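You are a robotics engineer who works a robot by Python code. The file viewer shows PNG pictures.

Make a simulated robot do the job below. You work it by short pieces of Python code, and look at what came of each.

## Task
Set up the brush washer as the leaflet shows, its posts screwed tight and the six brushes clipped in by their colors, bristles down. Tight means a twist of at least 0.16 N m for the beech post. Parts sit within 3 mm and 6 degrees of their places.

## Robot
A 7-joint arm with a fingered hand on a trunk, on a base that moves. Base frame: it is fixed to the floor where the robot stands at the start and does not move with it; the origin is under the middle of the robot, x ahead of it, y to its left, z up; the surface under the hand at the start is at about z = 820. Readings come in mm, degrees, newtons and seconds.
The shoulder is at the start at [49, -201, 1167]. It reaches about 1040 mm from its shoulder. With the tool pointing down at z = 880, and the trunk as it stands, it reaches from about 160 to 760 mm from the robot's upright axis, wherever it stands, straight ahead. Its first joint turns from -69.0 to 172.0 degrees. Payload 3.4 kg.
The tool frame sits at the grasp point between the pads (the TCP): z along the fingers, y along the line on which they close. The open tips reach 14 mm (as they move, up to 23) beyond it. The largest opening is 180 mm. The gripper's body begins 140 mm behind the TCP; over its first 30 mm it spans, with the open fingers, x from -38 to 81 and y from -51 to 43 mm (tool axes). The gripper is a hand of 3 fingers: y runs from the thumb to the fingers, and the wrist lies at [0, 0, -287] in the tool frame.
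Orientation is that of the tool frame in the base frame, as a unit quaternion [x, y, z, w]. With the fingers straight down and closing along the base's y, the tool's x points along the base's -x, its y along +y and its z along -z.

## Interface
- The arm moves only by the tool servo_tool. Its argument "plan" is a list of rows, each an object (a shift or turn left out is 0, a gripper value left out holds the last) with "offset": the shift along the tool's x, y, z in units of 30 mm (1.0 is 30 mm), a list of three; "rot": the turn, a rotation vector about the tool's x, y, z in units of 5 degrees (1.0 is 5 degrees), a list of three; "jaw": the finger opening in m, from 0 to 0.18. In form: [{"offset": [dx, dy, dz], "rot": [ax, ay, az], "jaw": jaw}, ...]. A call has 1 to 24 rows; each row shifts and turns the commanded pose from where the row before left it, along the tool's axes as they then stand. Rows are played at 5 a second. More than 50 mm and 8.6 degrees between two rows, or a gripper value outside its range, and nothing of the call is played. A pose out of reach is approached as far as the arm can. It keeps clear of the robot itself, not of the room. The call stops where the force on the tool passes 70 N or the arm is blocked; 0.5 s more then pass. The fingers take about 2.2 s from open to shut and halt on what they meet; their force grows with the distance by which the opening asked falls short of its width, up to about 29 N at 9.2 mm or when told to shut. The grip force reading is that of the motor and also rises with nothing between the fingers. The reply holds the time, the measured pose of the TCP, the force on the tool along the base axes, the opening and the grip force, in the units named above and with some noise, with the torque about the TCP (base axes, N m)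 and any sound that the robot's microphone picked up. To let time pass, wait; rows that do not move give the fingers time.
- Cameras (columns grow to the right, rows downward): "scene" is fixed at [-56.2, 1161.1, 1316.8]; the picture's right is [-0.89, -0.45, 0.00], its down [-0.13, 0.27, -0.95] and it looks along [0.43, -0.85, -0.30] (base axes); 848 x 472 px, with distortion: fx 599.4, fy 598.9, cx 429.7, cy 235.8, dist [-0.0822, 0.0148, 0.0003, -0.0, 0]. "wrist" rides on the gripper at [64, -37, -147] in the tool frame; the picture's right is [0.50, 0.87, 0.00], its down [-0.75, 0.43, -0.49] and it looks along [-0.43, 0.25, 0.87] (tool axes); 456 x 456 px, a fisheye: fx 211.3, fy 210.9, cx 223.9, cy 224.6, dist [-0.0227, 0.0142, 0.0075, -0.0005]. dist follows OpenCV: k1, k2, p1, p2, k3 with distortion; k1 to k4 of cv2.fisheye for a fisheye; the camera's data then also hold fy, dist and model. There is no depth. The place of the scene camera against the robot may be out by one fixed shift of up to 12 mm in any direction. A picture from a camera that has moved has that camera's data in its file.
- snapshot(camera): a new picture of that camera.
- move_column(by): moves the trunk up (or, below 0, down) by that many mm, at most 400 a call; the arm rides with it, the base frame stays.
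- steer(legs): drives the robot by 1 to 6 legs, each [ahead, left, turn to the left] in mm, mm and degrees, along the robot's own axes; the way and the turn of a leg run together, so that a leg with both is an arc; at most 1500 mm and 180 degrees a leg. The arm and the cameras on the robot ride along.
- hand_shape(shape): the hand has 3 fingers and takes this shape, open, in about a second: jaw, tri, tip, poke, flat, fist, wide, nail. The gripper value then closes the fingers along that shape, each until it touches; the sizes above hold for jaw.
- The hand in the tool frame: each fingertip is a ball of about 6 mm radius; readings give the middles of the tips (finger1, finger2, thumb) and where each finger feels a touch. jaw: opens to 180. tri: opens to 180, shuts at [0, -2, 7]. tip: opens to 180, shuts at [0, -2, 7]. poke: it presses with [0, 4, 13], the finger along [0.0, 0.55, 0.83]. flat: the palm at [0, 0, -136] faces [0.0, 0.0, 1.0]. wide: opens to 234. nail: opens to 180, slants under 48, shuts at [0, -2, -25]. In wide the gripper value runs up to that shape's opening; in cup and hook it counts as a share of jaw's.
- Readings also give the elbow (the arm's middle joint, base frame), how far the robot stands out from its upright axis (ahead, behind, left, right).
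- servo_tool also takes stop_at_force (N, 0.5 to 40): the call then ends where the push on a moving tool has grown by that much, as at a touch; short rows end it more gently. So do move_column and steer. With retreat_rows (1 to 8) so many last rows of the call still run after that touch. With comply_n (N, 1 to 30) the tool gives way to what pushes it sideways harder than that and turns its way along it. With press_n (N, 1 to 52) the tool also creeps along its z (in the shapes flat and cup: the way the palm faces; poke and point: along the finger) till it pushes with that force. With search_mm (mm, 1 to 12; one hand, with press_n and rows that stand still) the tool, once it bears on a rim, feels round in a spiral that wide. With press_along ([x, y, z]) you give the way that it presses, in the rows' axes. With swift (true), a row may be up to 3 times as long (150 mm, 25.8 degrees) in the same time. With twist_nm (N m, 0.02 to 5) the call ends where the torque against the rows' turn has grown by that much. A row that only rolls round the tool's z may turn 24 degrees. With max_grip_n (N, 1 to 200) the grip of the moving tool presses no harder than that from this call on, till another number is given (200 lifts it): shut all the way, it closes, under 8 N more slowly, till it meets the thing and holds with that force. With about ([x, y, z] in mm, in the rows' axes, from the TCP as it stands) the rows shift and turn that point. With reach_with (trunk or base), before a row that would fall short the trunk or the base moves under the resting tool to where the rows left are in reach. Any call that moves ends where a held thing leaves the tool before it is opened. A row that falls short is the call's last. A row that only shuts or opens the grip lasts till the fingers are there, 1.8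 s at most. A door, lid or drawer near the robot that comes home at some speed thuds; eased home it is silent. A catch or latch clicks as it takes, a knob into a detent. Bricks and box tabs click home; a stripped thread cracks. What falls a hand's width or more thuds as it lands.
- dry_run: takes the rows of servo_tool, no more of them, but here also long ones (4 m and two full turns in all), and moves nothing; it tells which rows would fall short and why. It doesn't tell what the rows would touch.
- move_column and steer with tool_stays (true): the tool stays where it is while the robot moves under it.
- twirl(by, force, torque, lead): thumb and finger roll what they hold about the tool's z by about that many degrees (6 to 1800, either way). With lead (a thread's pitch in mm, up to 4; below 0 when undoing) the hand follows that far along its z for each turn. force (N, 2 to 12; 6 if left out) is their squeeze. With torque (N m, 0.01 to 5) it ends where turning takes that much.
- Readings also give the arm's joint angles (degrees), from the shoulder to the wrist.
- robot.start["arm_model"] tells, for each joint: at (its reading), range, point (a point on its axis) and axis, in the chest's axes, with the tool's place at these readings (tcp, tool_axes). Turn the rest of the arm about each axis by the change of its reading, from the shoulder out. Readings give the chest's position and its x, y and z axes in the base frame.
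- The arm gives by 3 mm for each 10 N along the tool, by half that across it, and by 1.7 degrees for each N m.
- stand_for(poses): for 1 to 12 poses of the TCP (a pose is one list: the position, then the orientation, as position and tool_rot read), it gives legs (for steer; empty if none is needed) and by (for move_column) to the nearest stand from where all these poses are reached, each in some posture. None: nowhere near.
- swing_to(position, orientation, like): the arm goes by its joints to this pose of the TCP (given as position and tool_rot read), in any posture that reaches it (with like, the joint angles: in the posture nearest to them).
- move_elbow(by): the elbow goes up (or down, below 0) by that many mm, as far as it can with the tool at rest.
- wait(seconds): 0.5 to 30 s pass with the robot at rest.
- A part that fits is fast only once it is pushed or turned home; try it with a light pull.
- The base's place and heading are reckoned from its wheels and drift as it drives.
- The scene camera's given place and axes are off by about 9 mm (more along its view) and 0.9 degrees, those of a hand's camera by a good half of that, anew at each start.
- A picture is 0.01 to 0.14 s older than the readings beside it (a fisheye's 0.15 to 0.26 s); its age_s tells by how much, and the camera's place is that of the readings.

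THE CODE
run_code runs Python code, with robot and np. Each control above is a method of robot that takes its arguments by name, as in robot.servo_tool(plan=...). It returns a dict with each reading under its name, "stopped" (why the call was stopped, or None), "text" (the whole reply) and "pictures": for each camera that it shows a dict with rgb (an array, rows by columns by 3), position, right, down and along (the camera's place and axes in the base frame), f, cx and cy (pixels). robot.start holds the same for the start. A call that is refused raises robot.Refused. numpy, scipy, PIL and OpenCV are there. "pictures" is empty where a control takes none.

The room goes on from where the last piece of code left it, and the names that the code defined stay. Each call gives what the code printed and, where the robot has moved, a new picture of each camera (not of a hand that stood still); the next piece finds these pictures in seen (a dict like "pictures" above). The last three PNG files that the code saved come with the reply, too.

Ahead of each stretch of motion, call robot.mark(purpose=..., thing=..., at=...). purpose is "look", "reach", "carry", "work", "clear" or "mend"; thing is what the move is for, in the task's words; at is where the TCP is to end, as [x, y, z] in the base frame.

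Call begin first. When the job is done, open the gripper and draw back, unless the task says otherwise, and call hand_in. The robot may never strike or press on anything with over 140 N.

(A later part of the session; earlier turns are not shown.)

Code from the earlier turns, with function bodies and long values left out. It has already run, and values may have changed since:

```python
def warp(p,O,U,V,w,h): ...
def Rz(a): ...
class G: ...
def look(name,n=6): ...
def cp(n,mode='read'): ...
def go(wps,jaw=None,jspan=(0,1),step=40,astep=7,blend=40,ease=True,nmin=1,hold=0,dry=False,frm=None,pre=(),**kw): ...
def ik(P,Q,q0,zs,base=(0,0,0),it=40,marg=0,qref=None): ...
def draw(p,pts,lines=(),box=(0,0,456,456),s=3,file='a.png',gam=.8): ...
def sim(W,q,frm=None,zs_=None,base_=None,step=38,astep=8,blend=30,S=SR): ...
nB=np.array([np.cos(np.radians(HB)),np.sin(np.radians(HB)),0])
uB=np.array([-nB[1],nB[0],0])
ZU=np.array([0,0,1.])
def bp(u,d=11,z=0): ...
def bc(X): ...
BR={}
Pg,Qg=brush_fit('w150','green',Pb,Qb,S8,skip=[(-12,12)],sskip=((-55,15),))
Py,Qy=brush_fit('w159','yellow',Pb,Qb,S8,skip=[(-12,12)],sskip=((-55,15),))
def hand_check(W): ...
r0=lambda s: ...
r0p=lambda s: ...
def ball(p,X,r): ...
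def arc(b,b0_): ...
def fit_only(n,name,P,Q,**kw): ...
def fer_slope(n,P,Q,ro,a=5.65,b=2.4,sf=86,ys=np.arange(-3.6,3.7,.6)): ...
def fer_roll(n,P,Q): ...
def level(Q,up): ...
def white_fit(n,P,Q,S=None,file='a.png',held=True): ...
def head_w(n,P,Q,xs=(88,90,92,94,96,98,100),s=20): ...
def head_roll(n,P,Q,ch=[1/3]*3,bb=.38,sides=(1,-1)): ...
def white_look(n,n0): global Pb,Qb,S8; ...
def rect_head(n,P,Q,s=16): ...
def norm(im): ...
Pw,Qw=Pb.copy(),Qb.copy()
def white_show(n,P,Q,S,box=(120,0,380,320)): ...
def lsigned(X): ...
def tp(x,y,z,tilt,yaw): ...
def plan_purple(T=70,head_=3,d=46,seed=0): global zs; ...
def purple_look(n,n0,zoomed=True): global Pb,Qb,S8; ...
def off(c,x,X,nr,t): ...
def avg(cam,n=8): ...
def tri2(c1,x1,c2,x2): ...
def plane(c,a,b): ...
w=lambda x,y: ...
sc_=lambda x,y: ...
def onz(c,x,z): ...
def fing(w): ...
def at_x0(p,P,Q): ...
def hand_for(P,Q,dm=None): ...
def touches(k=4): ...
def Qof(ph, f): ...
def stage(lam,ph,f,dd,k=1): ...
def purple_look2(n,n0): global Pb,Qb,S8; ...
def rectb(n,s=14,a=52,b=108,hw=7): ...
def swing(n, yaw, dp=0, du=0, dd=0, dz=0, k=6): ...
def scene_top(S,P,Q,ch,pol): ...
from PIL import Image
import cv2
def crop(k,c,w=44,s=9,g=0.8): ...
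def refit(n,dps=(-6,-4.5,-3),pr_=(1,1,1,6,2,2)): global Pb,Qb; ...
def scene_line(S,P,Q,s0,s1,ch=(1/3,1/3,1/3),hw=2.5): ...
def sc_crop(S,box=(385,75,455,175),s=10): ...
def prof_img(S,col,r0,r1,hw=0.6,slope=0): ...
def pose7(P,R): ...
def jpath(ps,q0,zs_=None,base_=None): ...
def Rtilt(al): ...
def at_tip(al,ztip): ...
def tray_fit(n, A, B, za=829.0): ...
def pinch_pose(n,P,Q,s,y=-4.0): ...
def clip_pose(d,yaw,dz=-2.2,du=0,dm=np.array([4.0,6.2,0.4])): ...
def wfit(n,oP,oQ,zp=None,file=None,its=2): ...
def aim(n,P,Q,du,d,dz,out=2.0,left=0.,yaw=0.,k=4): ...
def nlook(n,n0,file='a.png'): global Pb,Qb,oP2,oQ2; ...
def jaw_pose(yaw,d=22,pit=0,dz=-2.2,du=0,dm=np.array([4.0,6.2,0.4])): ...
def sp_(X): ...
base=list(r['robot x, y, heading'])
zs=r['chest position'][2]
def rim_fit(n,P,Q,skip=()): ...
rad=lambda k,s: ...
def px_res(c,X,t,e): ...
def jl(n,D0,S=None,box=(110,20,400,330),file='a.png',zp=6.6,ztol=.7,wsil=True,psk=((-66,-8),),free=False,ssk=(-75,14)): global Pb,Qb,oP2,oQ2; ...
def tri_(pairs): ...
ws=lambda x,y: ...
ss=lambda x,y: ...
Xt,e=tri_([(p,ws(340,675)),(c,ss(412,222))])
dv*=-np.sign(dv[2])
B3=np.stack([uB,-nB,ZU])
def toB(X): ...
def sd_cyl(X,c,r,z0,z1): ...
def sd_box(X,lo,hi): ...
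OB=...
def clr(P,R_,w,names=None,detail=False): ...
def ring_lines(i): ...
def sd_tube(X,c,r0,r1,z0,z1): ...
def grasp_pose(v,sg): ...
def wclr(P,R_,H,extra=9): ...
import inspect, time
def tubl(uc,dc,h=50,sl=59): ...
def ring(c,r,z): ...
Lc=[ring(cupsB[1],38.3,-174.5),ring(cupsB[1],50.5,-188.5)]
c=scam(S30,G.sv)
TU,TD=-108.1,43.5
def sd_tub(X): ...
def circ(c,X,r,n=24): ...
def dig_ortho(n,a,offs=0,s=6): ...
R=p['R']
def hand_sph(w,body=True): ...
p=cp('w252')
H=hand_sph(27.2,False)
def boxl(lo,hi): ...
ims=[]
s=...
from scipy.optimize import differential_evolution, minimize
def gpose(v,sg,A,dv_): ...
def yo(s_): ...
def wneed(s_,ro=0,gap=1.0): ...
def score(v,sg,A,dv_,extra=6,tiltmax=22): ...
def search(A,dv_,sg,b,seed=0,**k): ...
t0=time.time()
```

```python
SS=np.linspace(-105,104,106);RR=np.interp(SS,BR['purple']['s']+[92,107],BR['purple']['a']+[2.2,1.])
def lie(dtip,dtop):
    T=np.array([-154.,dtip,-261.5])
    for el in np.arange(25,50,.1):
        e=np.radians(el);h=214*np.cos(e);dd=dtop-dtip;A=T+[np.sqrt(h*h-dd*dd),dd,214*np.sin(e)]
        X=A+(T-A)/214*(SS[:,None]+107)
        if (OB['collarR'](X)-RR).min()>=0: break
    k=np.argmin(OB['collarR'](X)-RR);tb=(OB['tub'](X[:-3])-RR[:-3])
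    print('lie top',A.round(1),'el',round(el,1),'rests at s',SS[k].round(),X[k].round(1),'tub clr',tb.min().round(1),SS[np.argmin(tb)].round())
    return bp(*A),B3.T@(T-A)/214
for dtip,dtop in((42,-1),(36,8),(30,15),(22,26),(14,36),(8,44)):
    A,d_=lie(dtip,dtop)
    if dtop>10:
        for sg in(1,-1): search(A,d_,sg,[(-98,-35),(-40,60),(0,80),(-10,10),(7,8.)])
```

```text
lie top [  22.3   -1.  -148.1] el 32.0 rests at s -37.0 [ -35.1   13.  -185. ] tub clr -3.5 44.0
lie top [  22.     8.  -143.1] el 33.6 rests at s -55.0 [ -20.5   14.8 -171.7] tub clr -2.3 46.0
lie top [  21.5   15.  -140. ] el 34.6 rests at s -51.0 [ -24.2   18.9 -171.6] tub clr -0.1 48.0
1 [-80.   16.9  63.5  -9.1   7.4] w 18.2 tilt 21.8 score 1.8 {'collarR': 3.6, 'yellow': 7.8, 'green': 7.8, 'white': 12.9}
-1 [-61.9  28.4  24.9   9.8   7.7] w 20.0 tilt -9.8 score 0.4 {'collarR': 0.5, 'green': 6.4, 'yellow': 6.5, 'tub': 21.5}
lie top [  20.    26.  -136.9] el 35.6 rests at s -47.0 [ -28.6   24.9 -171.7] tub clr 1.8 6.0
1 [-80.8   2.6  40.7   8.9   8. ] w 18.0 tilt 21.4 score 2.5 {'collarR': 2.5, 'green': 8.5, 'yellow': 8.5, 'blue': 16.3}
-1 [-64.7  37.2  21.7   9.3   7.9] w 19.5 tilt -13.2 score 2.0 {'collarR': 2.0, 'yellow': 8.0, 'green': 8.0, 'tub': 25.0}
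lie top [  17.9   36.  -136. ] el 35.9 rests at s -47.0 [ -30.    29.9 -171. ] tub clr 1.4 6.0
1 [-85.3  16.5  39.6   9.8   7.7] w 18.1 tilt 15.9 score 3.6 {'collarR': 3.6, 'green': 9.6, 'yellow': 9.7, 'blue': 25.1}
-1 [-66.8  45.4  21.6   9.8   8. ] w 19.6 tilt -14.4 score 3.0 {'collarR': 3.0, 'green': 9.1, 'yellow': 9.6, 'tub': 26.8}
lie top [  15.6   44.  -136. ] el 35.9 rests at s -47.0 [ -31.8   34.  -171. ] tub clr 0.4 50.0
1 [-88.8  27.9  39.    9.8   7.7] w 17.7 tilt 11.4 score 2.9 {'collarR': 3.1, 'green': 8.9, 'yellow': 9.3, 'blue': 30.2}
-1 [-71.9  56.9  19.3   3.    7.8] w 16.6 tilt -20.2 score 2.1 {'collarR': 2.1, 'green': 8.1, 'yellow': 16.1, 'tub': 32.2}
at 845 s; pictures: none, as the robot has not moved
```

```python
AZ=np.array([[.866,.5],[-.866,.5],[0,-1]])
def hpose(yaw,pit,ro):
    z=Rz(yaw)@nB*np.cos(np.radians(pit))-ZU*np.sin(np.radians(pit));y=np.cross(ZU,z);y/=np.linalg.norm(y)
    return np.stack([np.cross(y,z),y,z],1)@Rz(ro)
def rod_sd(X,A,d_):
    t=np.clip((X-A)@d_,2.2,160);C=A+t[...,None]*d_;v=X-C;n=np.linalg.norm(v,axis=-1)
    return n-np.interp(t-107,BR['purple']['s'],np.maximum(BR['purple']['a'],2.2)),v/n[...,None],t
RS=np.arange(6.9,20,.25)
def closure(P,R_,w,A,d_):
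    rs=RS[RS<=w/2+6];N=[];T=[];rr=[]
    for a in AZ:
        X=P+np.c_[rs*a[0],rs*a[1],np.full(len(rs),7.)]@R_.T;sd,n,t=rod_sd(X,A,d_);k=np.where(sd<=6)[0]
        if len(k): N.append(n[k[-1]]);T.append(t[k[-1]]);rr.append(rs[k[-1]])
        else: N.append(None);T.append(sd.min()-6);rr.append(0)
    ok=[i for i in range(3) if N[i] is not None and rr[i]>=7.9 and T[i]>3.5]
    if len(ok)<2: return -60-10*sum(sorted([T[i] if N[i] is None else .5 for i in range(3) if i not in ok])[:2-len(ok)]),rr
    best=-99
    for i in ok:
        for j in ok:
            if j>i:
                ang=np.degrees(np.arccos(np.clip(N[i]@N[j],-1,1)));best=max(best,ang-145-max(0,abs(T[i]-T[j])-3)*8*(len(ok)<3))
    if len(ok)==3:
        m=np.linalg.norm(sum(N));best=max(best,(.8-m)*60)
    return best,rr
def score2(v,A,d_,extra=6):
    R_=hpose(*v[:3]);P=A+d_*v[3]-R_@v[4:7];w=v[7];H=hand_sph(w)
    g=(rod_sd(P+H[:,:3]@R_.T,A,d_)[0]-H[:,3]).min();q,_=closure(P,R_,w,A,d_)
    return -wclr(P,R_,H,extra)+5*max(0,.8-g)+.4*max(0,-q)
def search2(A,d_,b,seed=0,it=70):
    res=differential_evolution(lambda v:score2(v,A,d_),b,seed=seed,popsize=9,maxiter=it,tol=1e-3,polish=False);v=res.x
    R_=hpose(*v[:3]);P=A+d_*v[3]-R_@v[4:7];q,rr=closure(P,R_,v[7],A,d_)
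    print(v.round(1),'z.rod',round(float(np.degrees(np.arccos(R_[:,2]@d_)))),'score',round(-res.fun,1),'q',round(q,1),np.round(rr,1),clr(P,R_,v[7],detail=True));return v
t0=time.time()
for yb in((-70,-20),(-20,25),(25,80)):
    for rb in((0,60),(60,120)):
        search2(Xt,dv,[yb,(0,70),rb,(3,14),(-4,4),(-4,4),(5,9.5),(7,18)])
print(time.time()-t0)
```

```text
[-20.4  58.5   0.2  13.4  -0.3   3.8   9.1  14.5] z.rod 60 score -2.8 q 19.7 [ 9.4 10.9 10.2] {'collarR': -1.0, 'green': 3.2, 'blue': 3.4, 'yellow': 13.1}
[-33.5  32.1  94.4   3.8  -2.3  -1.1   5.7  14.4] z.rod 59 score -5.1 q 20.3 [ 0.  10.9  8.9] {'collarR': -5.0, 'red': 0.9, 'blue': 1.0, 'green': 1.1}
[-10.7  50.1   2.   10.6   0.2   3.5   9.4  15. ] z.rod 68 score -1.7 q 13.7 [ 9.6 10.9 10.6] {'collarR': -1.6, 'blue': 4.3, 'green': 4.3, 'yellow': 13.8}
[ 16.2  24.7 113.5   4.3  -3.2  -2.3   9.   10.8] z.rod 100 score -0.8 q 7.3 [0.  9.4 9.6] {'collarR': -0.8, 'blue': 5.2, 'green': 5.2, 'yellow': 8.8}
[70.9 15.5  2.2 11.3 -2.3 -1.7  8.5 12.4] z.rod 133 score -6.7 q 16.1 [ 8.6 10.2 10.6] {'collarR': -6.7, 'postR': 0.2, 'green': 0.3, 'tub': 0.6}
[ 44.7  30.9 100.5  13.2  -2.1   1.5   8.9  17.5] z.rod 111 score -5.1 q 32.9 [10.4 11.4  9.9] {'collarR': -4.7, 'yellow': 0.9, 'white': 0.9, 'green': 1.1}
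96.13290119171143
at 845 s; pictures: none, as the robot has not moved
```

```python
def hand_sph(w,body=True):
    r_=w/2+6;o=[];f=np.clip((r_-19.6)/76.4,-.2,1)
    def chain(K0,J0):
        K=np.array(K0)*(1-f)+np.array([80,-80])*f;J=np.array(J0)*(1-f)+np.array([94,-31])*f;T=np.array([r_,7.])
        e=(J-T)/np.linalg.norm(J-T);b=np.array([-e[1],e[0]])
        return np.array([[*T,6.3],[*(T+e*7+b*4),10.5],[*(T+e*15+b*3),10.5],[*(T+e*26),7.5],[*J,7.5],[*K,8.5],[32,-143,9]])
    fi=chain((60.3,-71),(45.6,-21));th=chain((61.8,-69),(38.6,-27))
    for a,ch in(([.866,.5],fi),([-.866,.5],fi),([0,-1],th)):
        for i,k in enumerate((2,2,2,2,8,10)):
            for g in np.arange(k)/k: q_=ch[i]*(1-g)+ch[i+1]*g;o.append([a[0]*q_[0],a[1]*q_[0],q_[1],q_[2]])
    if body: o+=[[0,0,z,44] for z in(-165,-195,-230,-265,-290)]+[[68,-39,-152,18],[45,-26,-175,18]]
    return np.array(o)
def rake_pose(B,yaw,pit,ro,w):
    R_=hpose(yaw,pit,ro);return bp(*B)-R_@[0,-(w/2+6),7],R_
q0=np.array(G.last['joint angles']);Dm=np.array([6,7.8,-.3])
print('now',clr(G.cmd[0]+Dm,G.cmd[1],27,detail=True),np.round(hpose(55,0,0)-G.cmd[1],2).tolist())
for w in(130,175):
  for yaw in(70,80,90):
    for pit,ro in((0,-15),(0,15),(8,15),(8,25)):
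        o=[]
        for B in((3,-14,-165),(3,32,-150)):
            P,R_=rake_pose(B,yaw,pit,ro,w);H=hand_sph(w);q,e=ik(P-Dm,R_,q0,zs,base,it=60)
            o.append(list(clr(P,R_,w,detail=True).items())[:3])
        P,R_=rake_pose((3,-14,-165),yaw,pit,ro,w);g=(rod_sd(P+H[:,:3]@R_.T,Xt,dv)[0]-H[:,3]);q,e=ik(P-Dm,R_,q0,zs,base,it=60)
        print(w,yaw,pit,ro,o,'rod',g.min().round(1),np.argmin(g)-52,q.round(),round(e,1))
```

```text
now {'postR': 9.4, 'beam': 13.6, 'white': 18.0, 'yellow': 67.2} [[0.03, -0.0, -0.01], [-0.04, -0.0, 0.0], [-0.0, -0.05, -0.02]]
130 70 0 -15 [[('collarR', -23.1), ('tub', -19.0), ('plate', -4.2)], [('tub', -12.6), ('plate', 10.8), ('collarR', 17.8)]] rod 6.2 4 [  56.   14.  -97.    2. -164.  -86.  131.] 36.5
130 70 0 15 [[('tub', -13.5), ('collarR', 5.1), ('plate', 23.6)], [('collarR', 15.5), ('tub', 20.7), ('green', 29.9)]] rod 5.8 4 [  58.   17.  -98.    7. -164.  -85.  163.] 18.3
130 70 8 15 [[('tub', -7.8), ('collarR', 4.8), ('blue', 23.0)], [('collarR', 17.4), ('green', 28.9), ('tub', 30.9)]] rod 6.1 4 [  61.   16. -110.    6. -160.  -83.  165.] 1.5
130 70 8 25 [[('tub', 3.5), ('green', 8.3), ('blue', 8.8)], [('collarR', 16.7), ('green', 29.7), ('yellow', 33.3)]] rod 5.7 4 [  66.   18. -138.   13. -132.  -81.  172.] 2.9
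130 80 0 -15 [[('collarR', -23.9), ('tub', -23.8), ('plate', -4.2)], [('tub', -16.2), ('plate', 10.8), ('collarR', 17.3)]] rod 7.7 1 [  60.   22. -104.   17. -164.  -84.  131.] 66.0
130 80 0 15 [[('tub', -13.1), ('collarR', 2.6), ('plate', 23.6)], [('tub', -3.4), ('collarR', 14.9), ('green', 29.9)]] rod 7.7 0 [  62.   23. -104.   17. -164.  -85.  163.] 50.5
130 80 8 15 [[('tub', -11.2), ('collarR', 2.8), ('green', 25.3)], [('tub', 13.0), ('collarR', 16.8), ('yellow', 27.5)]] rod 7.7 0 [  65.   21. -111.   15. -164.  -84.  165.] 40.0
130 80 8 25 [[('tub', -5.1), ('green', 8.0), ('collarR', 9.9)], [('collarR', 16.1), ('tub', 25.4), ('white', 28.1)]] rod 7.7 1 [  67.   17. -147.   11. -129.  -87.  172.] 33.8
130 90 0 -15 [[('tub', -24.3), ('collarR', -23.9), ('postR', -11.9)], [('tub', -18.9), ('plate', 10.8), ('collarR', 16.8)]] rod 7.7 0 [  62.   22. -110.   17. -164.  -89.  131.] 98.3
130 90 0 15 [[('tub', -18.9), ('postR', -0.4), ('collarR', 3.0)], [('tub', -16.0), ('collarR', 14.4), ('green', 29.8)]] rod 7.7 0 [  65.   22. -110.   17. -164.  -91.  164.] 83.5
130 90 8 15 [[('tub', -14.7), ('postR', -1.3), ('collarR', 3.5)], [('tub', 0.4), ('collarR', 16.3), ('white', 20.2)]] rod 7.7 0 [  68.   21. -117.   17. -164.  -88.  164.] 66.3
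130 90 8 25 [[('postR', -5.7), ('tub', -2.7), ('green', 9.5)], [('tub', 11.7), ('collarR', 15.6), ('white', 18.1)]] rod 7.7 0 [  68.   17. -137.   10. -144.  -92.  172.] 65.4
175 70 0 -15 [[('plate', -29.7), ('tub', -12.9), ('collarR', 7.3)], [('plate', -14.7), ('tub', 7.8), ('collarR', 16.7)]] rod 3.8 4 [  54.   14.  -97.    2. -164.  -87.  130.] 25.7
175 70 0 15 [[('tub', -5.1), ('collarR', 12.4), ('plate', 29.4)], [('collarR', 16.8), ('green', 29.6), ('yellow', 37.6)]] rod 3.5 4 [  58.   17. -100.    6. -162.  -87.  162.] 3.4
175 70 8 15 [[('tub', 5.2), ('collarR', 13.3), ('yellow', 32.2)], [('collarR', 18.7), ('green', 28.4), ('yellow', 33.7)]] rod 3.9 4 [  67.   26. -119.   31. -151.  -72.  158.] 0.2
175 70 8 25 [[('collarR', 13.0), ('tub', 19.5), ('blue', 25.0)], [('collarR', 18.3), ('green', 28.9), ('yellow', 33.5)]] rod 3.7 4 [  69.   27. -121.   33. -150.  -71.  169.] 0.1
175 80 0 -15 [[('plate', -29.7), ('tub', -18.7), ('collarR', 6.4)], [('tub', -17.4), ('plate', -14.7), ('collarR', 16.7)]] rod 6.3 4 [  58.   22. -104.   17. -164.  -85.  129.] 56.1
175 80 0 15 [[('tub', -13.7), ('collarR', 14.8), ('plate', 29.4)], [('collarR', 16.0), ('tub', 18.7), ('green', 29.6)]] rod 6.1 4 [  61.   22. -104.   16. -164.  -88.  162.] 37.0
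175 80 8 15 [[('tub', -7.5), ('collarR', 15.5), ('white', 25.7)], [('collarR', 18.0), ('green', 28.4), ('yellow', 30.6)]] rod 6.5 4 [  63.   17. -111.    7. -164.  -90.  165.] 17.1
175 80 8 25 [[('tub', 7.3), ('collarR', 15.1), ('white', 19.1)], [('collarR', 17.6), ('green', 28.9), ('yellow', 29.9)]] rod 6.2 4 [  68.   17. -147.   12. -129.  -89.  172.] 17.9
175 90 0 -15 [[('tub', -30.1), ('plate', -29.7), ('postR', 5.1)], [('tub', -18.9), ('plate', -14.7), ('collarR', 16.6)]] rod 7.7 1 [  61.   22. -110.   17. -164.  -90.  130.] 88.6
175 90 0 15 [[('tub', -18.9), ('collarR', 15.7), ('postR', 20.9)], [('tub', -4.5), ('collarR', 15.5), ('green', 29.6)]] rod 7.7 0 [  64.   23. -110.   17. -164.  -93.  163.] 68.8
175 90 8 15 [[('tub', -8.9), ('collarR', 16.5), ('postR', 20.1)], [('tub', 15.8), ('collarR', 17.4), ('white', 24.7)]] rod 7.7 0 [  67.   22. -117.   17. -164.  -90.  164.] 51.2
175 90 8 25 [[('tub', 5.2), ('postR', 14.3), ('collarR', 15.9)], [('collarR', 17.1), ('white', 21.8), ('yellow', 23.1)]] rod 7.7 1 [  69.   17. -142.   10. -139.  -94.  172.] 49.8
at 845 s; pictures: none, as the robot has not moved
```

```python
def hand_sph(w,body=True,pad=10.5):
    r_=w/2+6;o=[];f=np.clip((r_-19.6)/76.4,-.2,1)
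    def chain(K0,J0):
        K=np.array(K0)*(1-f)+np.array([80,-80])*f;J=np.array(J0)*(1-f)+np.array([94,-31])*f;T=np.array([r_,7.])
        e=(J-T)/np.linalg.norm(J-T);b=np.array([-e[1],e[0]])*(pad-6.5)
        return np.array([[*T,6.3],[*(T+e*7+b),pad],[*(T+e*15+b*.75),pad],[*(T+e*26),6.5],[*J,6.8],[*K,7.3],[32,-143,8.5]])
    fi=chain((60.3,-71),(45.6,-21));th=chain((61.8,-69),(38.6,-27))
    for a,ch in(([.866,.5],fi),([-.866,.5],fi),([0,-1],th)):
        for i,k in enumerate((2,2,2,2,10,12)):
            for g in np.arange(k)/k: q_=ch[i]*(1-g)+ch[i+1]*g;o.append([a[0]*q_[0],a[1]*q_[0],q_[1],q_[2]])
    if body: o+=[[0,0,z,44] for z in(-175,-200,-230,-265,-290)]+[[68,-39,-152,18],[45,-26,-175,18]]
    return np.array(o)
t0,R0_=G.cmd
W1=[(t0+ZU*6-R0_[:,2]*14,R0_),(t0+ZU*4-R0_[:,2]*60,R0_),(bp(-140,85,-50)-Dm,hpose(42,30,0))]
W2=[(bp(5,82,-122)-Dm,hpose(0,42,0))]
ps,qs,e=sim(W1+W2,q0,step=30,astep=6)
for a,q in zip(ps,qs[1:]): print(toB(a[0]+Dm).round(),q.round(),list(clr(a[0]+Dm,a[1],22,detail=True).items())[:2])
print(e)
go(W1+W2,dry=True)
```

```text
[-159.   36.   41.] [  80.   48. -117.   45. -146.  -70.  152.] [('postR', 13.7), ('beam', 18.7)]
[-182.   52.   41.] [  80.   51. -117.   44. -147.  -73.  152.] [('postR', 19.8), ('beam', 24.1)]
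[-192.   63.   33.] [  82.   53. -119.   48. -148.  -70.  152.] [('postR', 26.9), ('beam', 27.5)]
[-183.   67.   18.] [  86.   56. -123.   57. -150.  -61.  151.] [('postR', 24.7), ('beam', 25.7)]
[-173.   71.    3.] [  91.   58. -126.   64. -152.  -52.  151.] [('postR', 28.1), ('beam', 29.8)]
[-163.   75.  -13.] [  95.   58. -130.   71. -154.  -43.  152.] [('postR', 33.1), ('beam', 34.5)]
[-154.   79.  -28.] [  99.   58. -134.   77. -156.  -35.  154.] [('postR', 39.3), ('beam', 42.3)]
[-144.   83.  -43.] [ 104.   57. -138.   82. -157.  -27.  157.] [('white', 44.9), ('postR', 46.4)]
[-129.   85.  -55.] [ 105.   56. -140.   87. -155.  -18.  157.] [('white', 41.4), ('postR', 54.4)]
[-111.   84.  -65.] [ 103.   56. -136.   92. -151.   -7.  155.] [('white', 35.3), ('yellow', 46.5)]
[-92.  84. -74.] [  98.   57. -128.   96. -148.    4.  153.] [('white', 31.3), ('yellow', 35.2)]
[-73.  84. -83.] [  90.   57. -118.   99. -149.   16.  154.] [('yellow', 29.6), ('white', 32.7)]
[-54.  83. -93.] [  84.   55. -110.  102. -152.   27.  159.] [('yellow', 27.6), ('green', 37.5)]
[ -35.   83. -102.] [  81.   51. -106.  104. -155.   38.  164.] [('green', 25.3), ('yellow', 32.9)]
[ -16.   82. -112.] [  78.   47. -103.  104. -156.   47.  169.] [('green', 18.8), ('collarR', 34.6)]
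[  -2.   82. -119.] [  77.   43. -102.  103. -156.   54.  172.] [('green', 17.3), ('collarR', 27.4)]
[   5.   82. -122.] [  75.   41.  -99.  102. -155.   57.  172.] [('green', 16.8), ('collarR', 24.5)]
0.28712130495000593
14 every row is in reach
at 845 s; pictures: scene, wrist
```

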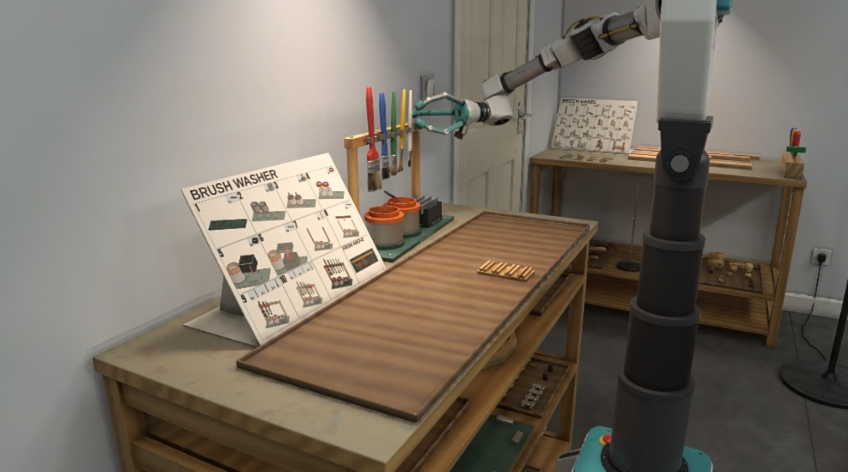

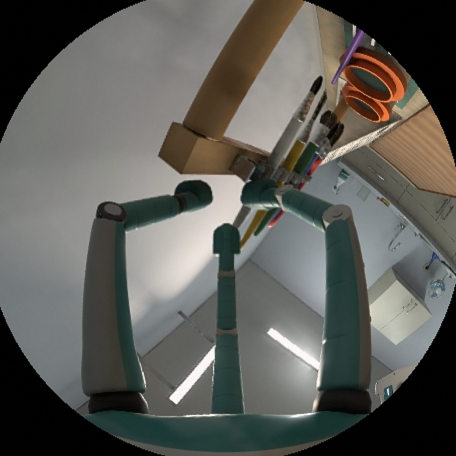

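```python
def closure3(P,R_,w,A,d_):
    rs=RS[RS<=w/2+6];N=[];T=[];rr=[];pen=0
    for a in AZ:
        X=P+np.c_[rs*a[0],rs*a[1],np.full(len(rs),7.)]@R_.T;sd,n,t=rod_sd(X,A,d_);k=np.where(sd<=6)[0]
        j=k[-1] if len(k) else np.argmin(sd)
        pen+=(0 if len(k) else 3+3*(sd[j]-6))+max(0,4.5-t[j])*2;N.append(n[j]);T.append(t[j]);rr.append(rs[j])
    pen+=max(0,np.ptp(rr)-2)*1.5+max(0,np.abs(np.array(N)@np.cross(d_,R_[:,2]))@[0,0,0])
    # the two tips on one side against the third
    best=min(np.linalg.norm(N[i]+(N[j]+N[k])/2) for i,j,k in((0,1,2),(1,2,0),(2,0,1)))
    pen+=max(0,best-.45)*12
    return pen,np.round(rr,1),np.round(T,1),round(best,2)
def score3(v,A,d_,extra=6):
    R_=hpose(*v[:3]);P=A+d_*v[3]-R_@v[4:7];w=v[7];H=hand_sph(w)
    g=(rod_sd(P+H[:,:3]@R_.T,A,d_)[0]-H[:,3]).min()
    return -wclr(P,R_,H,extra)+5*max(0,1.-g)+closure3(P,R_,w,A,d_)[0]
def search3(A,d_,b,seed=0,it=60,extra=7):
    res=differential_evolution(lambda v:score3(v,A,d_,extra),b,seed=seed,popsize=9,maxiter=it,tol=1e-3,polish=False);v=res.x
    R_=hpose(*v[:3]);P=A+d_*v[3]-R_@v[4:7]
    print(v.round(1).tolist(),'z.rod',round(float(np.degrees(np.arccos(R_[:,2]@d_)))),'score',round(-res.fun,1),closure3(P,R_,v[7],A,d_)[1:],clr(P,R_,v[7],detail=True));return v
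OB['yellow']=lambda X:np.minimum(sd_box(X,(-66,14,-109),(-33,24,-74)),sd_box(X,(-57,15,-74),(-40,33,114)))
t0=time.time();C3=[]
for yb,rb in(((-25,5),(-20,20)),((5,40),(-20,20)),((-15,10),(-80,-35)),((10,45),(-80,-35)),((-25,5),(-140,-100)),((0,35),(-200,-155))):
    C3.append(search3(Xt,dv,[yb,(15,65),rb,(8,45),(-4,4),(-4,4),(6,8.5),(13,22)]))
print(time.time()-t0)
```

```text
[-17.0, 52.6, -12.3, 27.1, 0.8, 2.9, 7.8, 21.4] z.rod 64 score -1.8 (array([11.2, 12.4, 10.4]), array([28.7, 19. , 36.6]), np.float64(0.33)) {'collarR': -1.6, 'blue': 5.2, 'green': 5.2, 'yellow': 12.1}
[38.7, 18.1, 16.8, 30.5, 3.1, -0.0, 8.3, 16.3] z.rod 119 score -6.1 (array([11.6,  9.6, 11.2]), array([30.7, 21.7, 37.3]), np.float64(0.41)) {'collarR': -6.1, 'green': 2.4, 'yellow': 11.2, 'tub': 25.4}
[-14.5, 42.5, -63.1, 23.6, -0.2, -2.8, 8.3, 21.8] z.rod 69 score -2.0 (array([ 9.9, 11.9, 11.6]), array([31. , 13.4, 23.8]), np.float64(0.25)) {'collarR': -2.0, 'green': 5.0, 'yellow': 5.2, 'blue': 7.4}
[11.6, 25.0, -44.4, 20.5, 2.6, -3.5, 8.4, 21.0] z.rod 96 score -6.6 (array([ 9.9, 11.9, 11.9]), array([25.6,  6.9, 19. ]), np.float64(0.4)) {'collarR': -6.6, 'yellow': 0.7, 'green': 19.6, 'blue': 19.9}
[-14.8, 50.3, -128.2, 23.7, -2.9, -1.2, 8.1, 22.0] z.rod 66 score -1.8 (array([10.9, 10.6, 12.6]), array([34.2, 25.3, 15.7]), np.float64(0.41)) {'collarR': -1.7, 'blue': 5.2, 'green': 5.3, 'yellow': 11.5}
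[0.3, 45.9, -180.5, 11.5, 3.3, 0.6, 8.5, 21.9] z.rod 77 score -1.6 (array([11.6, 10.6,  9.6]), array([12. , 21.6,  4.5]), np.float64(0.4)) {'collarR': -1.6, 'green': 5.4, 'yellow': 5.5, 'blue': 7.1}
106.27176690101624
at 845 s; pictures: none, as the robot has not moved
```

```python
t0,R0_=G.cmd
W1=[(t0+ZU*6-R0_[:,2]*14,R0_),(t0+ZU*4-R0_[:,2]*55,R0_),(bp(-112,72,-112)-Dm,hpose(36,30,-25))]
ps,qs,e=sim(W1,q0,step=30,astep=6)
print([(list(clr(a[0]+Dm,a[1],24,detail=True).items())[0]) for a in ps],qs[-1].round(),e)
R_=W1[-1][1];print('cam',toB(W1[-1][0]+Dm+R_@[64,-37,-147]).round())
if min(clr(a[0]+Dm,a[1],24) for a in ps)>9:
    robot.mark(purpose='mend',thing='purple brush',at=[float(x) for x in W1[-1][0]])
    r=go(W1,jaw=21,jspan=(.3,.6),step=28,astep=6,blend=20,hold=1)
    print(r.get('heard'))
    look('w253',20);G.D['w253']=G.D['w252'].copy();p=cp('w253')
    draw(p,[],tubl(TU,TD)+Lc+[np.linspace(Xt,Xt+dv*214,20)],box=(100,0,420,300),s=4,file='a.png',gam=.65)
    draw(p,[],[],box=(150,30,370,250),s=6,file='b.png',gam=.6)
```

```text
[('postR', 13.4), ('postR', 18.8), ('postR', 20.0), ('postR', 17.0), ('postR', 19.3), ('postR', 23.8), ('postR', 29.3), ('white', 33.7), ('white', 26.6), ('white', 21.4), ('white', 19.5)] [  89.   55. -126.   82. -151.  -14.  124.] 0.2747611453207597
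cam [-248.  157.  -75.]
t 848.2 p [ 699.3 -344.8  987.1] z [ 0.657  0.564 -0.5  ] y [-0.751  0.552 -0.363] F [0.4, -0.6, 0.7] T [-0.02, -0.01, -0.04] open 20.5 gf 0.0 stop None
   q [90.6, 55.1, -127.4, 82.7, -151.2, -14.1, 123.5] tips [[15.2, 7.8, 8.2], [-14.9, 7.8, 8.0], [0.3, -18.2, 8.4]] {}
   err [ 0.1 -1.3  0. ] [0.14 0.1  0.46]
None
w253 [ 699.2 -345.6  986.6]
at 848 s; pictures: scene, wrist, a.png, b.png
```

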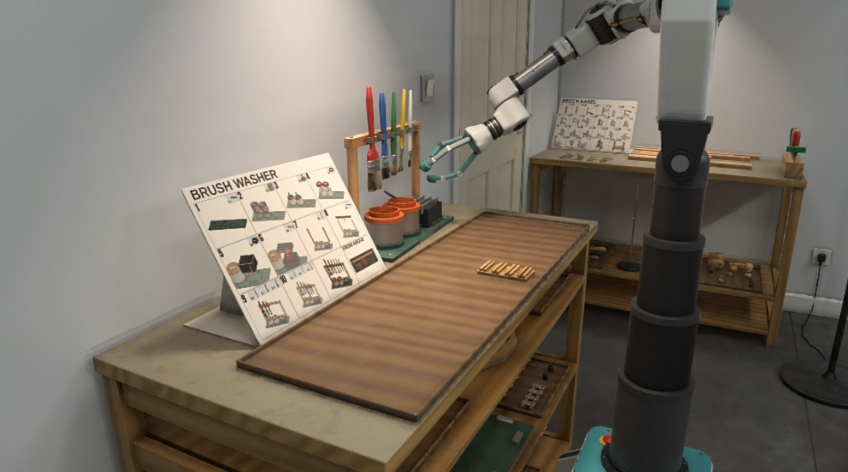

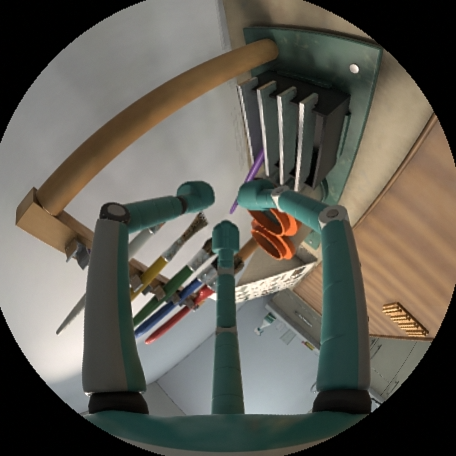

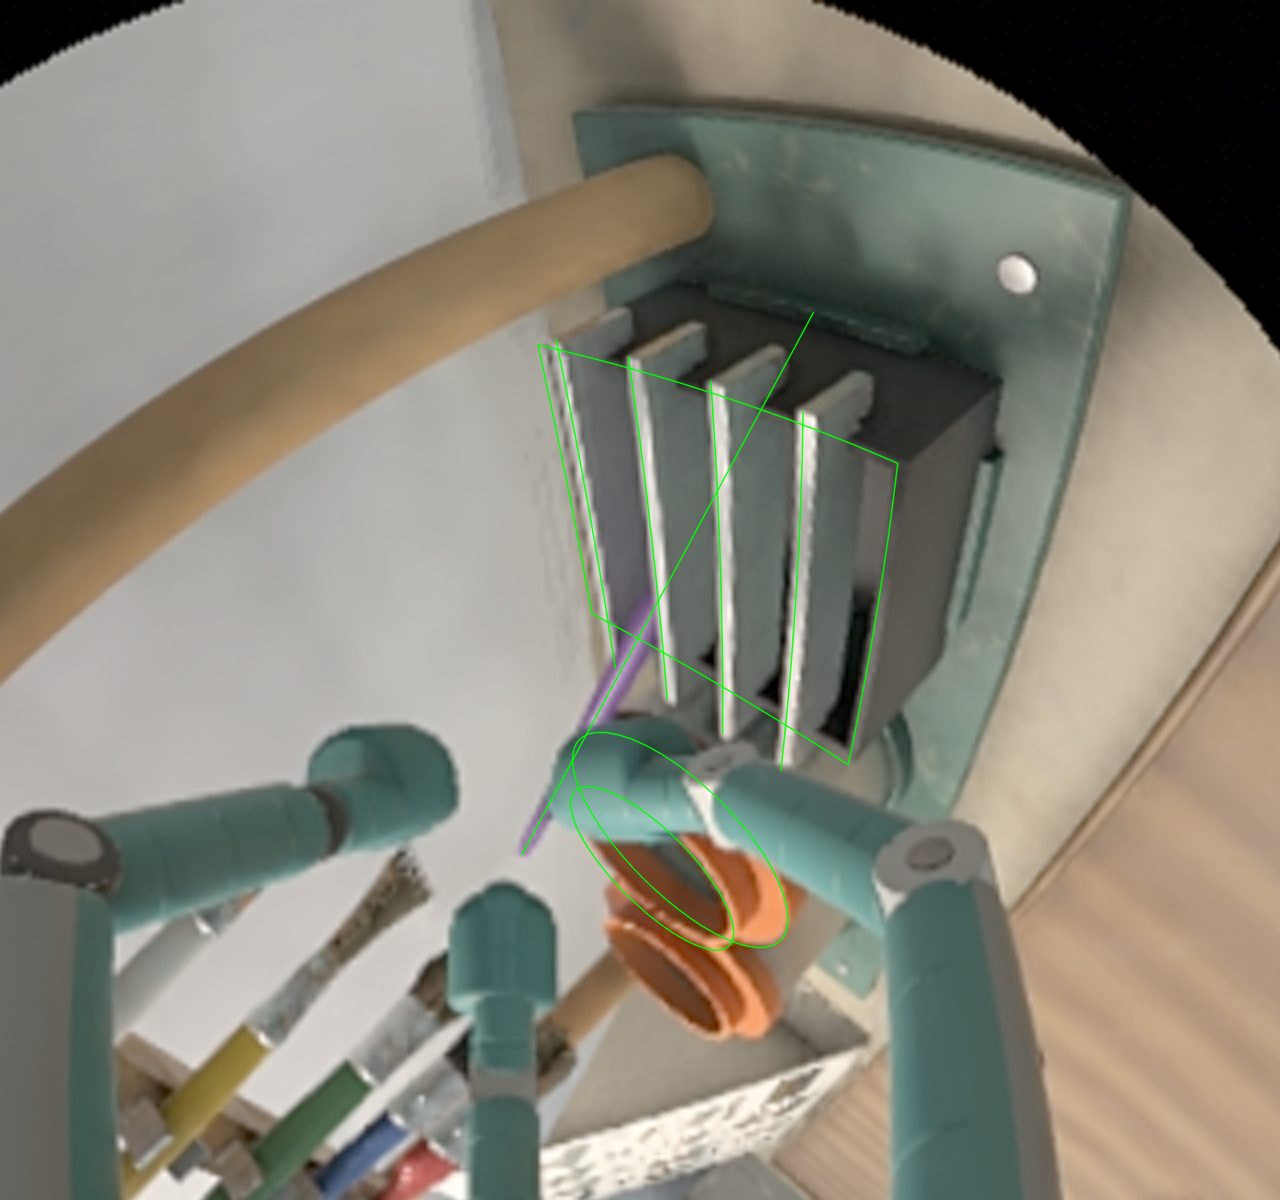

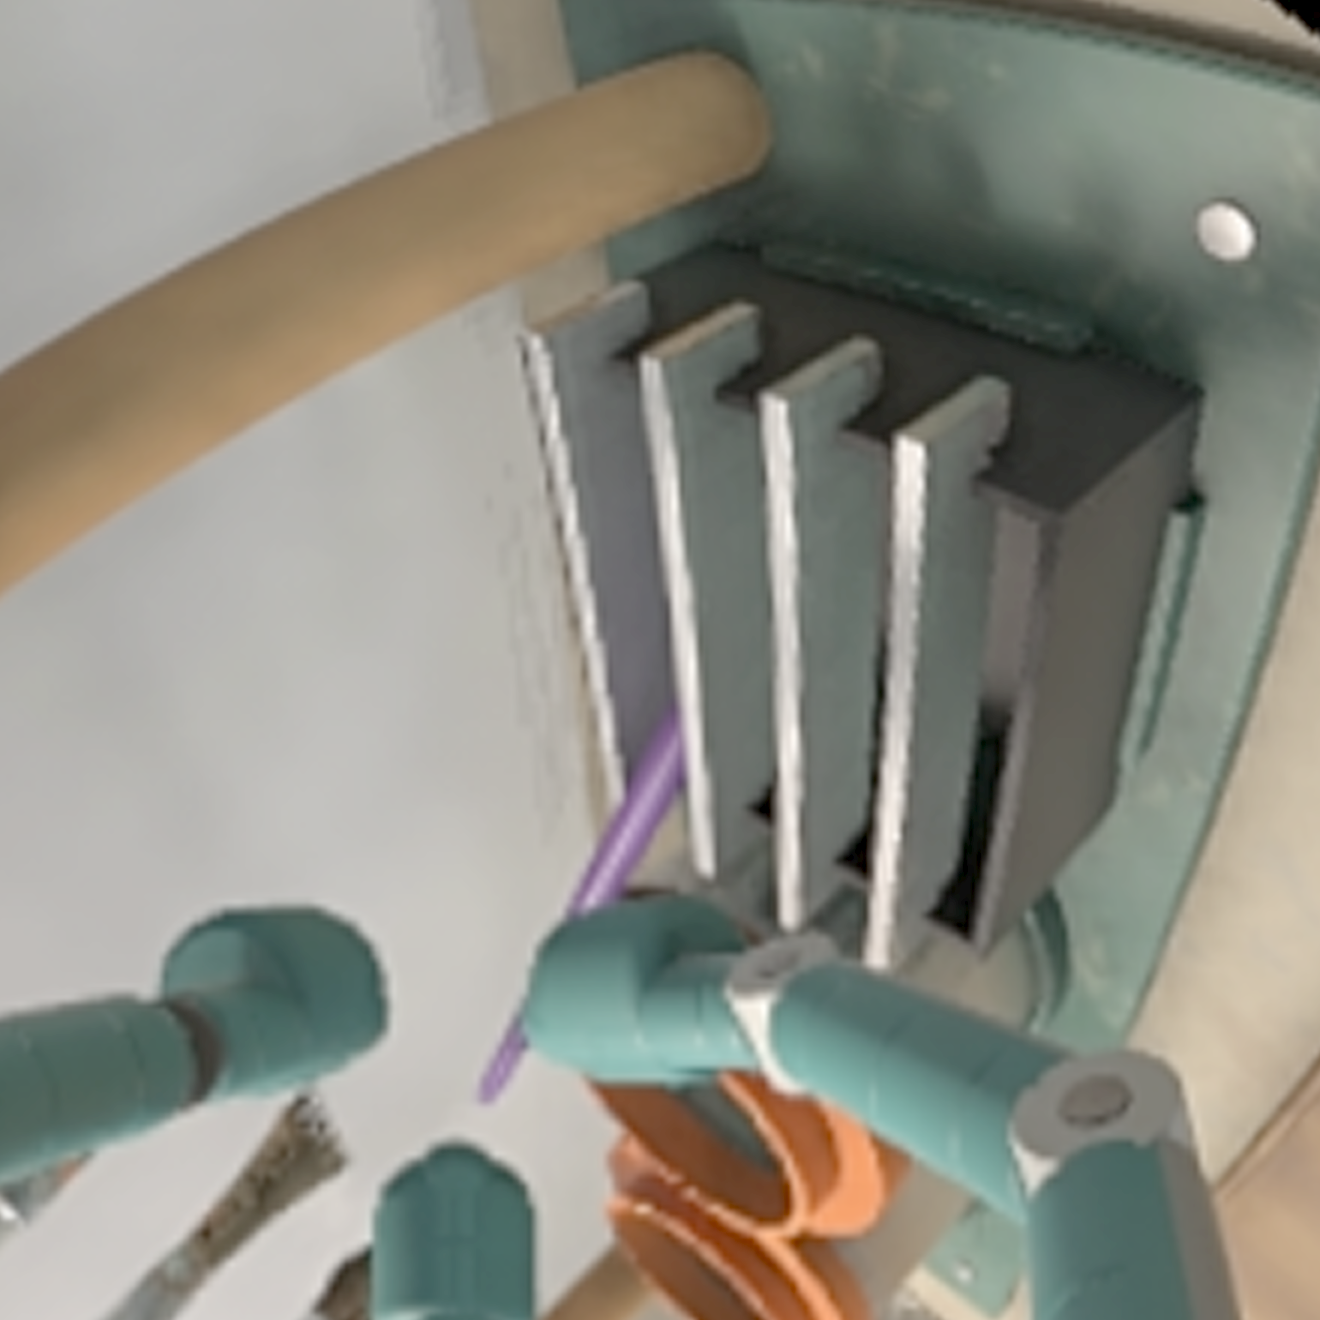

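```python
def occl(P,R_,w,X):
    C=P+R_@[64,-37,-147];H=hand_sph(w,False,11.5);Hs=P+H[:,:3]@R_.T;v=X-C;L=np.linalg.norm(v);v/=L
    t=np.clip((Hs-C)@v,0,L);dd=np.linalg.norm(Hs-C-t[:,None]*v,axis=1)-H[:,3];k=np.argmin(dd/np.maximum(t,20))
    return round(float(dd[k]/max(t[k],20)*L)),round(float(np.degrees(np.arccos(v@R_@[-.43,.25,.87]))))
TG={'end':Xt,'s-80':Xt+dv*27,'s-25':Xt+dv*82,'yel':bp(-35,18,-106),'grR':bp(-6,26,-100),'grL':bp(21,26,-100),'blu':bp(47,26,-105)}
for v in (C3[0],C3[2]):
    R_=hpose(*v[:3]);P=Xt+dv*v[3]-R_@v[4:7];print('goal',toB(P).round(1),v[:3].round())
    for o in([0,60,20],[0,45,15],[0,30,10],[0,15,5],[0,0,0]):
        Pp_=P+B3.T@o;print('  ',o,{k:occl(Pp_,R_,21,X) for k,X in TG.items()},list(clr(Pp_,R_,21,detail=True).items())[:3],ik(Pp_-Dm,R_,np.array([75,41,-99,102,-155,57,172+v[2]]),zs,base)[0].round())
```

```text
goal [  -6.6    9.  -160.2] [-17.  53. -12.]
code477:5: RuntimeWarning: invalid value encountered in arccos
  return round(float(dd[k]/max(t[k],20)*L)),round(float(np.degrees(np.arccos(v@R_@[-.43,.25,.87]))))
Traceback (most recent call last):
  File "code477", line 10, in <module>
    Pp_=P+B3.T@o;print('  ',o,{k:occl(Pp_,R_,21,X) for k,X in TG.items()},list(clr(Pp_,R_,21,detail=True).items())[:3],ik(Pp_-Dm,R_,np.array([75,41,-99,102,-155,57,172+v[2]]),zs,base)[0].round())
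                                 ~~~~^^^^^^^^^^^^^
  File "code477", line 5, in occl
    return round(float(dd[k]/max(t[k],20)*L)),round(float(np.degrees(np.arccos(v@R_@[-.43,.25,.87]))))
                                              ~~~~~^^^^^^^^^^^^^^^^^^^^^^^^^^^^^^^^^^^^^^^^^^^^^^^^^^^
ValueError: cannot convert float NaN to integer
at 848 s; pictures: none, as the robot has not moved
```

```python
def occl(P,R_,w,X):
    C=P+R_@[64,-37,-147];H=hand_sph(w,False,11.5);Hs=P+H[:,:3]@R_.T;v=X-C;L=np.linalg.norm(v);v/=L
    t=np.clip((Hs-C)@v,0,L);dd=np.linalg.norm(Hs-C-t[:,None]*v,axis=1)-H[:,3];k=np.argmin(dd/np.maximum(t,20))
    return round(float(dd[k]/max(t[k],20)*L))
for v in (C3[0],C3[2]):
    R_=hpose(*v[:3]);P=Xt+dv*v[3]-R_@v[4:7];print('goal',toB(P).round(1),v[:3].round())
    for o in([0,60,20],[0,45,15],[0,30,10],[0,15,5],[0,0,0]):
        Pp_=P+B3.T@o;print('  ',o,{k:occl(Pp_,R_,21,X) for k,X in TG.items()},list(clr(Pp_,R_,21,detail=True).items())[:3],ik(Pp_-Dm,R_,np.array([75,41,-99,102,-155,57,172+v[2]]),zs,base)[0].round())
```

```text
goal [  -6.6    9.  -160.2] [-17.  53. -12.]
   [0, 60, 20] {'end': -10, 's-80': 2, 's-25': 7, 'yel': 26, 'grR': 22, 'grL': -2, 'blu': 11} [('green', 4.1), ('collarR', 5.9), ('blue', 23.7)] [  75.   33.  -96.   89. -141.   67.  161.]
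   [0, 45, 15] {'end': -6, 's-80': 3, 's-25': 12, 'yel': 23, 'grR': 20, 'grL': -4, 'blu': 14} [('green', -8.0), ('collarR', 4.8), ('blue', 13.0)] [  75.   32.  -96.   85. -140.   65.  160.]
   [0, 30, 10] {'end': -3, 's-80': 4, 's-25': 17, 'yel': 21, 'grR': 21, 'grL': -3, 'blu': 17} [('green', -6.9), ('blue', 5.7), ('collarR', 8.6)] [  75.   30.  -96.   81. -139.   63.  158.]
   [0, 15, 5] {'end': 0, 's-80': 6, 's-25': 21, 'yel': 18, 'grR': 27, 'grL': 9, 'blu': 20} [('green', 1.1), ('blue', 5.5), ('collarR', 9.2)] [  75.   28.  -96.   77. -139.   62.  156.]
   [0, 0, 0] {'end': 6, 's-80': 8, 's-25': 26, 'yel': 16, 'grR': 37, 'grL': 22, 'blu': 27} [('collarR', -1.8), ('green', 5.2), ('blue', 5.2)] [  75.   27.  -96.   73. -138.   60.  154.]
goal [   0.8   11.4 -161.7] [-14.  42. -63.]
   [0, 60, 20] {'end': 2, 's-80': -11, 's-25': 44, 'yel': 20, 'grR': -8, 'grL': 15, 'blu': 41} [('collarR', 4.7), ('green', 20.6), ('yellow', 33.3)] [  71.   34.  -96.   96. -157.   70.  118.]
   [0, 45, 15] {'end': 5, 's-80': -8, 's-25': 42, 'yel': 18, 'grR': -6, 'grL': 20, 'blu': 39} [('collarR', -0.1), ('green', 12.9), ('yellow', 23.9)] [  71.   33.  -96.   92. -157.   68.  117.]
   [0, 30, 10] {'end': 9, 's-80': -4, 's-25': 37, 'yel': 15, 'grR': -2, 'grL': 24, 'blu': 33} [('collarR', 1.2), ('green', 7.2), ('yellow', 19.2)] [  71.   31.  -96.   89. -156.   65.  116.]
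   [0, 15, 5] {'end': 8, 's-80': 1, 's-25': 34, 'yel': 13, 'grR': 2, 'grL': 27, 'blu': 27} [('collarR', -1.4), ('green', 4.1), ('yellow', 11.0)] [  71.   30.  -96.   85. -156.   63.  115.]
   [0, 0, 0] {'end': 4, 's-80': 7, 's-25': 32, 'yel': 10, 'grR': 7, 'grL': 27, 'blu': 23} [('collarR', -2.2), ('green', 4.8), ('yellow', 5.3)] [  71.   28.  -96.   81. -155.   61.  114.]
at 848 s; pictures: none, as the robot has not moved
```

```python
best=[]
for ro in(-70,-60,-50,-40):
  for pit in(20,28,36):
    for yaw in(-14,-5):
      R_=hpose(yaw,pit,ro)
      for u in(-10,0,10,20):
        for d in(55,70):
          for z in(-145,-135,-125,-115):
            P=bp(u,d,z);o={k:occl(P,R_,21,X) for k,X in TG.items()};m=min(o['end'],o['s-25'],o['yel'],o['grR'],o['grL'],o['blu'],o['s-80']+6)
            if m>1:
                cl=wclr(P,R_,hand_sph(21),7)
                if cl>6: best.append((min(m,cl-3),ro,pit,yaw,u,d,z,round(cl,1),o))
best.sort(key=lambda t:-t[0])
for b in best[:10]: print(b)
```

```text
(3.9125346367908342, -50, 36, -5, -10, 55, -135, 6.9, {'end': 6, 's-80': 10, 's-25': 37, 'yel': 5, 'grR': 7, 'grL': 26, 'blu': 20})
(3.1229572045142113, -40, 36, -14, 0, 70, -125, 6.1, {'end': 5, 's-80': 13, 's-25': 49, 'yel': 4, 'grR': 5, 'grL': 16, 'blu': 5})
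(3, -60, 36, -14, -10, 55, -135, 6.8, {'end': 3, 's-80': 9, 's-25': 27, 'yel': 8, 'grR': 4, 'grL': 30, 'blu': 25})
(3, -50, 28, -14, 20, 70, -125, 8.7, {'end': 7, 's-80': 21, 's-25': 64, 'yel': 29, 'grR': 4, 'grL': 3, 'blu': 15})
(3, -40, 28, -14, 0, 70, -125, 6.1, {'end': 10, 's-80': 6, 's-25': 48, 'yel': 6, 'grR': 3, 'grL': 14, 'blu': 4})
(3, -40, 28, -5, -10, 70, -125, 8.7, {'end': 11, 's-80': 6, 's-25': 46, 'yel': 3, 'grR': 6, 'grL': 14, 'blu': 5})
(3, -40, 28, -5, 20, 70, -125, 8.2, {'end': 9, 's-80': 30, 's-25': 78, 'yel': 31, 'grR': 3, 'grL': 3, 'blu': 11})
(2, -50, 36, -5, -10, 70, -135, 8.3, {'end': 8, 's-80': 3, 's-25': 41, 'yel': 8, 'grR': 2, 'grL': 28, 'blu': 28})
(2, -40, 36, -5, -10, 70, -125, 8.7, {'end': 7, 's-80': 14, 's-25': 46, 'yel': 2, 'grR': 8, 'grL': 17, 'blu': 7})
(2, -40, 36, -5, 0, 70, -135, 6.8, {'end': 4, 's-80': 5, 's-25': 55, 'yel': 7, 'grR': 2, 'grL': 27, 'blu': 19})
at 848 s; pictures: none, as the robot has not moved
```

```python
W=[(bp(-62,76,-122)-Dm,hpose(16,33,-37)),(bp(-10,58,-134)-Dm,hpose(-5,36,-50))]
ps,qs,e=sim(W,np.array(G.last['joint angles']),step=15,astep=4)
print([(list(clr(a[0]+Dm,a[1],21,detail=True).items())[0]) for a in ps],qs[-1].round(),e)
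if min(clr(a[0]+Dm,a[1],21) for a in ps)>7:
    robot.mark(purpose='mend',thing='purple brush',at=[float(x) for x in W[-1][0]])
    r=go(W,step=20,astep=5,blend=20,hold=2)
    print(r.get('heard'))
    look('w254',24);G.D['w254']=G.D['w252'].copy();p=cp('w254');S8=avg('scene',24)
    BX=boxl((-66,14,-109),(-33,24,-74))+boxl((-6,15,-111),(21,37,-80))+boxl((47,18,-111),(74,34,-80))
    draw(p,[],tubl(TU,TD)+Lc+[np.linspace(Xt,Xt+dv*214,20)]+BX,box=(90,20,390,320),s=4,file='a.png',gam=.65)
    draw(p,[],[],box=(110,80,330,300),s=6,file='b.png',gam=.6)
```

```text
[('white', 17.6), ('white', 16.4), ('white', 17.9), ('white', 19.3), ('white', 22.3), ('yellow', 23.5), ('yellow', 21.7), ('collarR', 18.5), ('collarR', 12.0), ('collarR', 9.5), ('collarR', 8.7)] [  83.   34. -115.   99. -164.   58.  142.] 7.748461947619956
t 850.3 p [ 702.5 -262.2  968.5] z [ 0.808  0.107 -0.58 ] y [-0.499  0.648 -0.576] F [0.0, 0.1, -0.3] T [0.01, -0.01, 0.02] open 20.4 gf 0.1 stop None
   q [36.7, 44.6, -52.5, 101.3, -163.9, 50.0, 94.8] tips [[15.2, 7.8, 8.2], [-14.9, 7.8, 8.0], [0.3, -18.2, 8.4]] {'out of reach, approached as far as the arm can': 'row 7 (row 7: joint 5 at its end (1 is at the shoulder); short by 6.0 mm and 2.0 degrees)'}
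   err [ -3.3 -21.4   3.4] [ 4.12 -0.32  5.48]
None
w254 [ 701.8 -263.7  967. ]
at 850 s; pictures: scene, wrist, a.png, b.png
```

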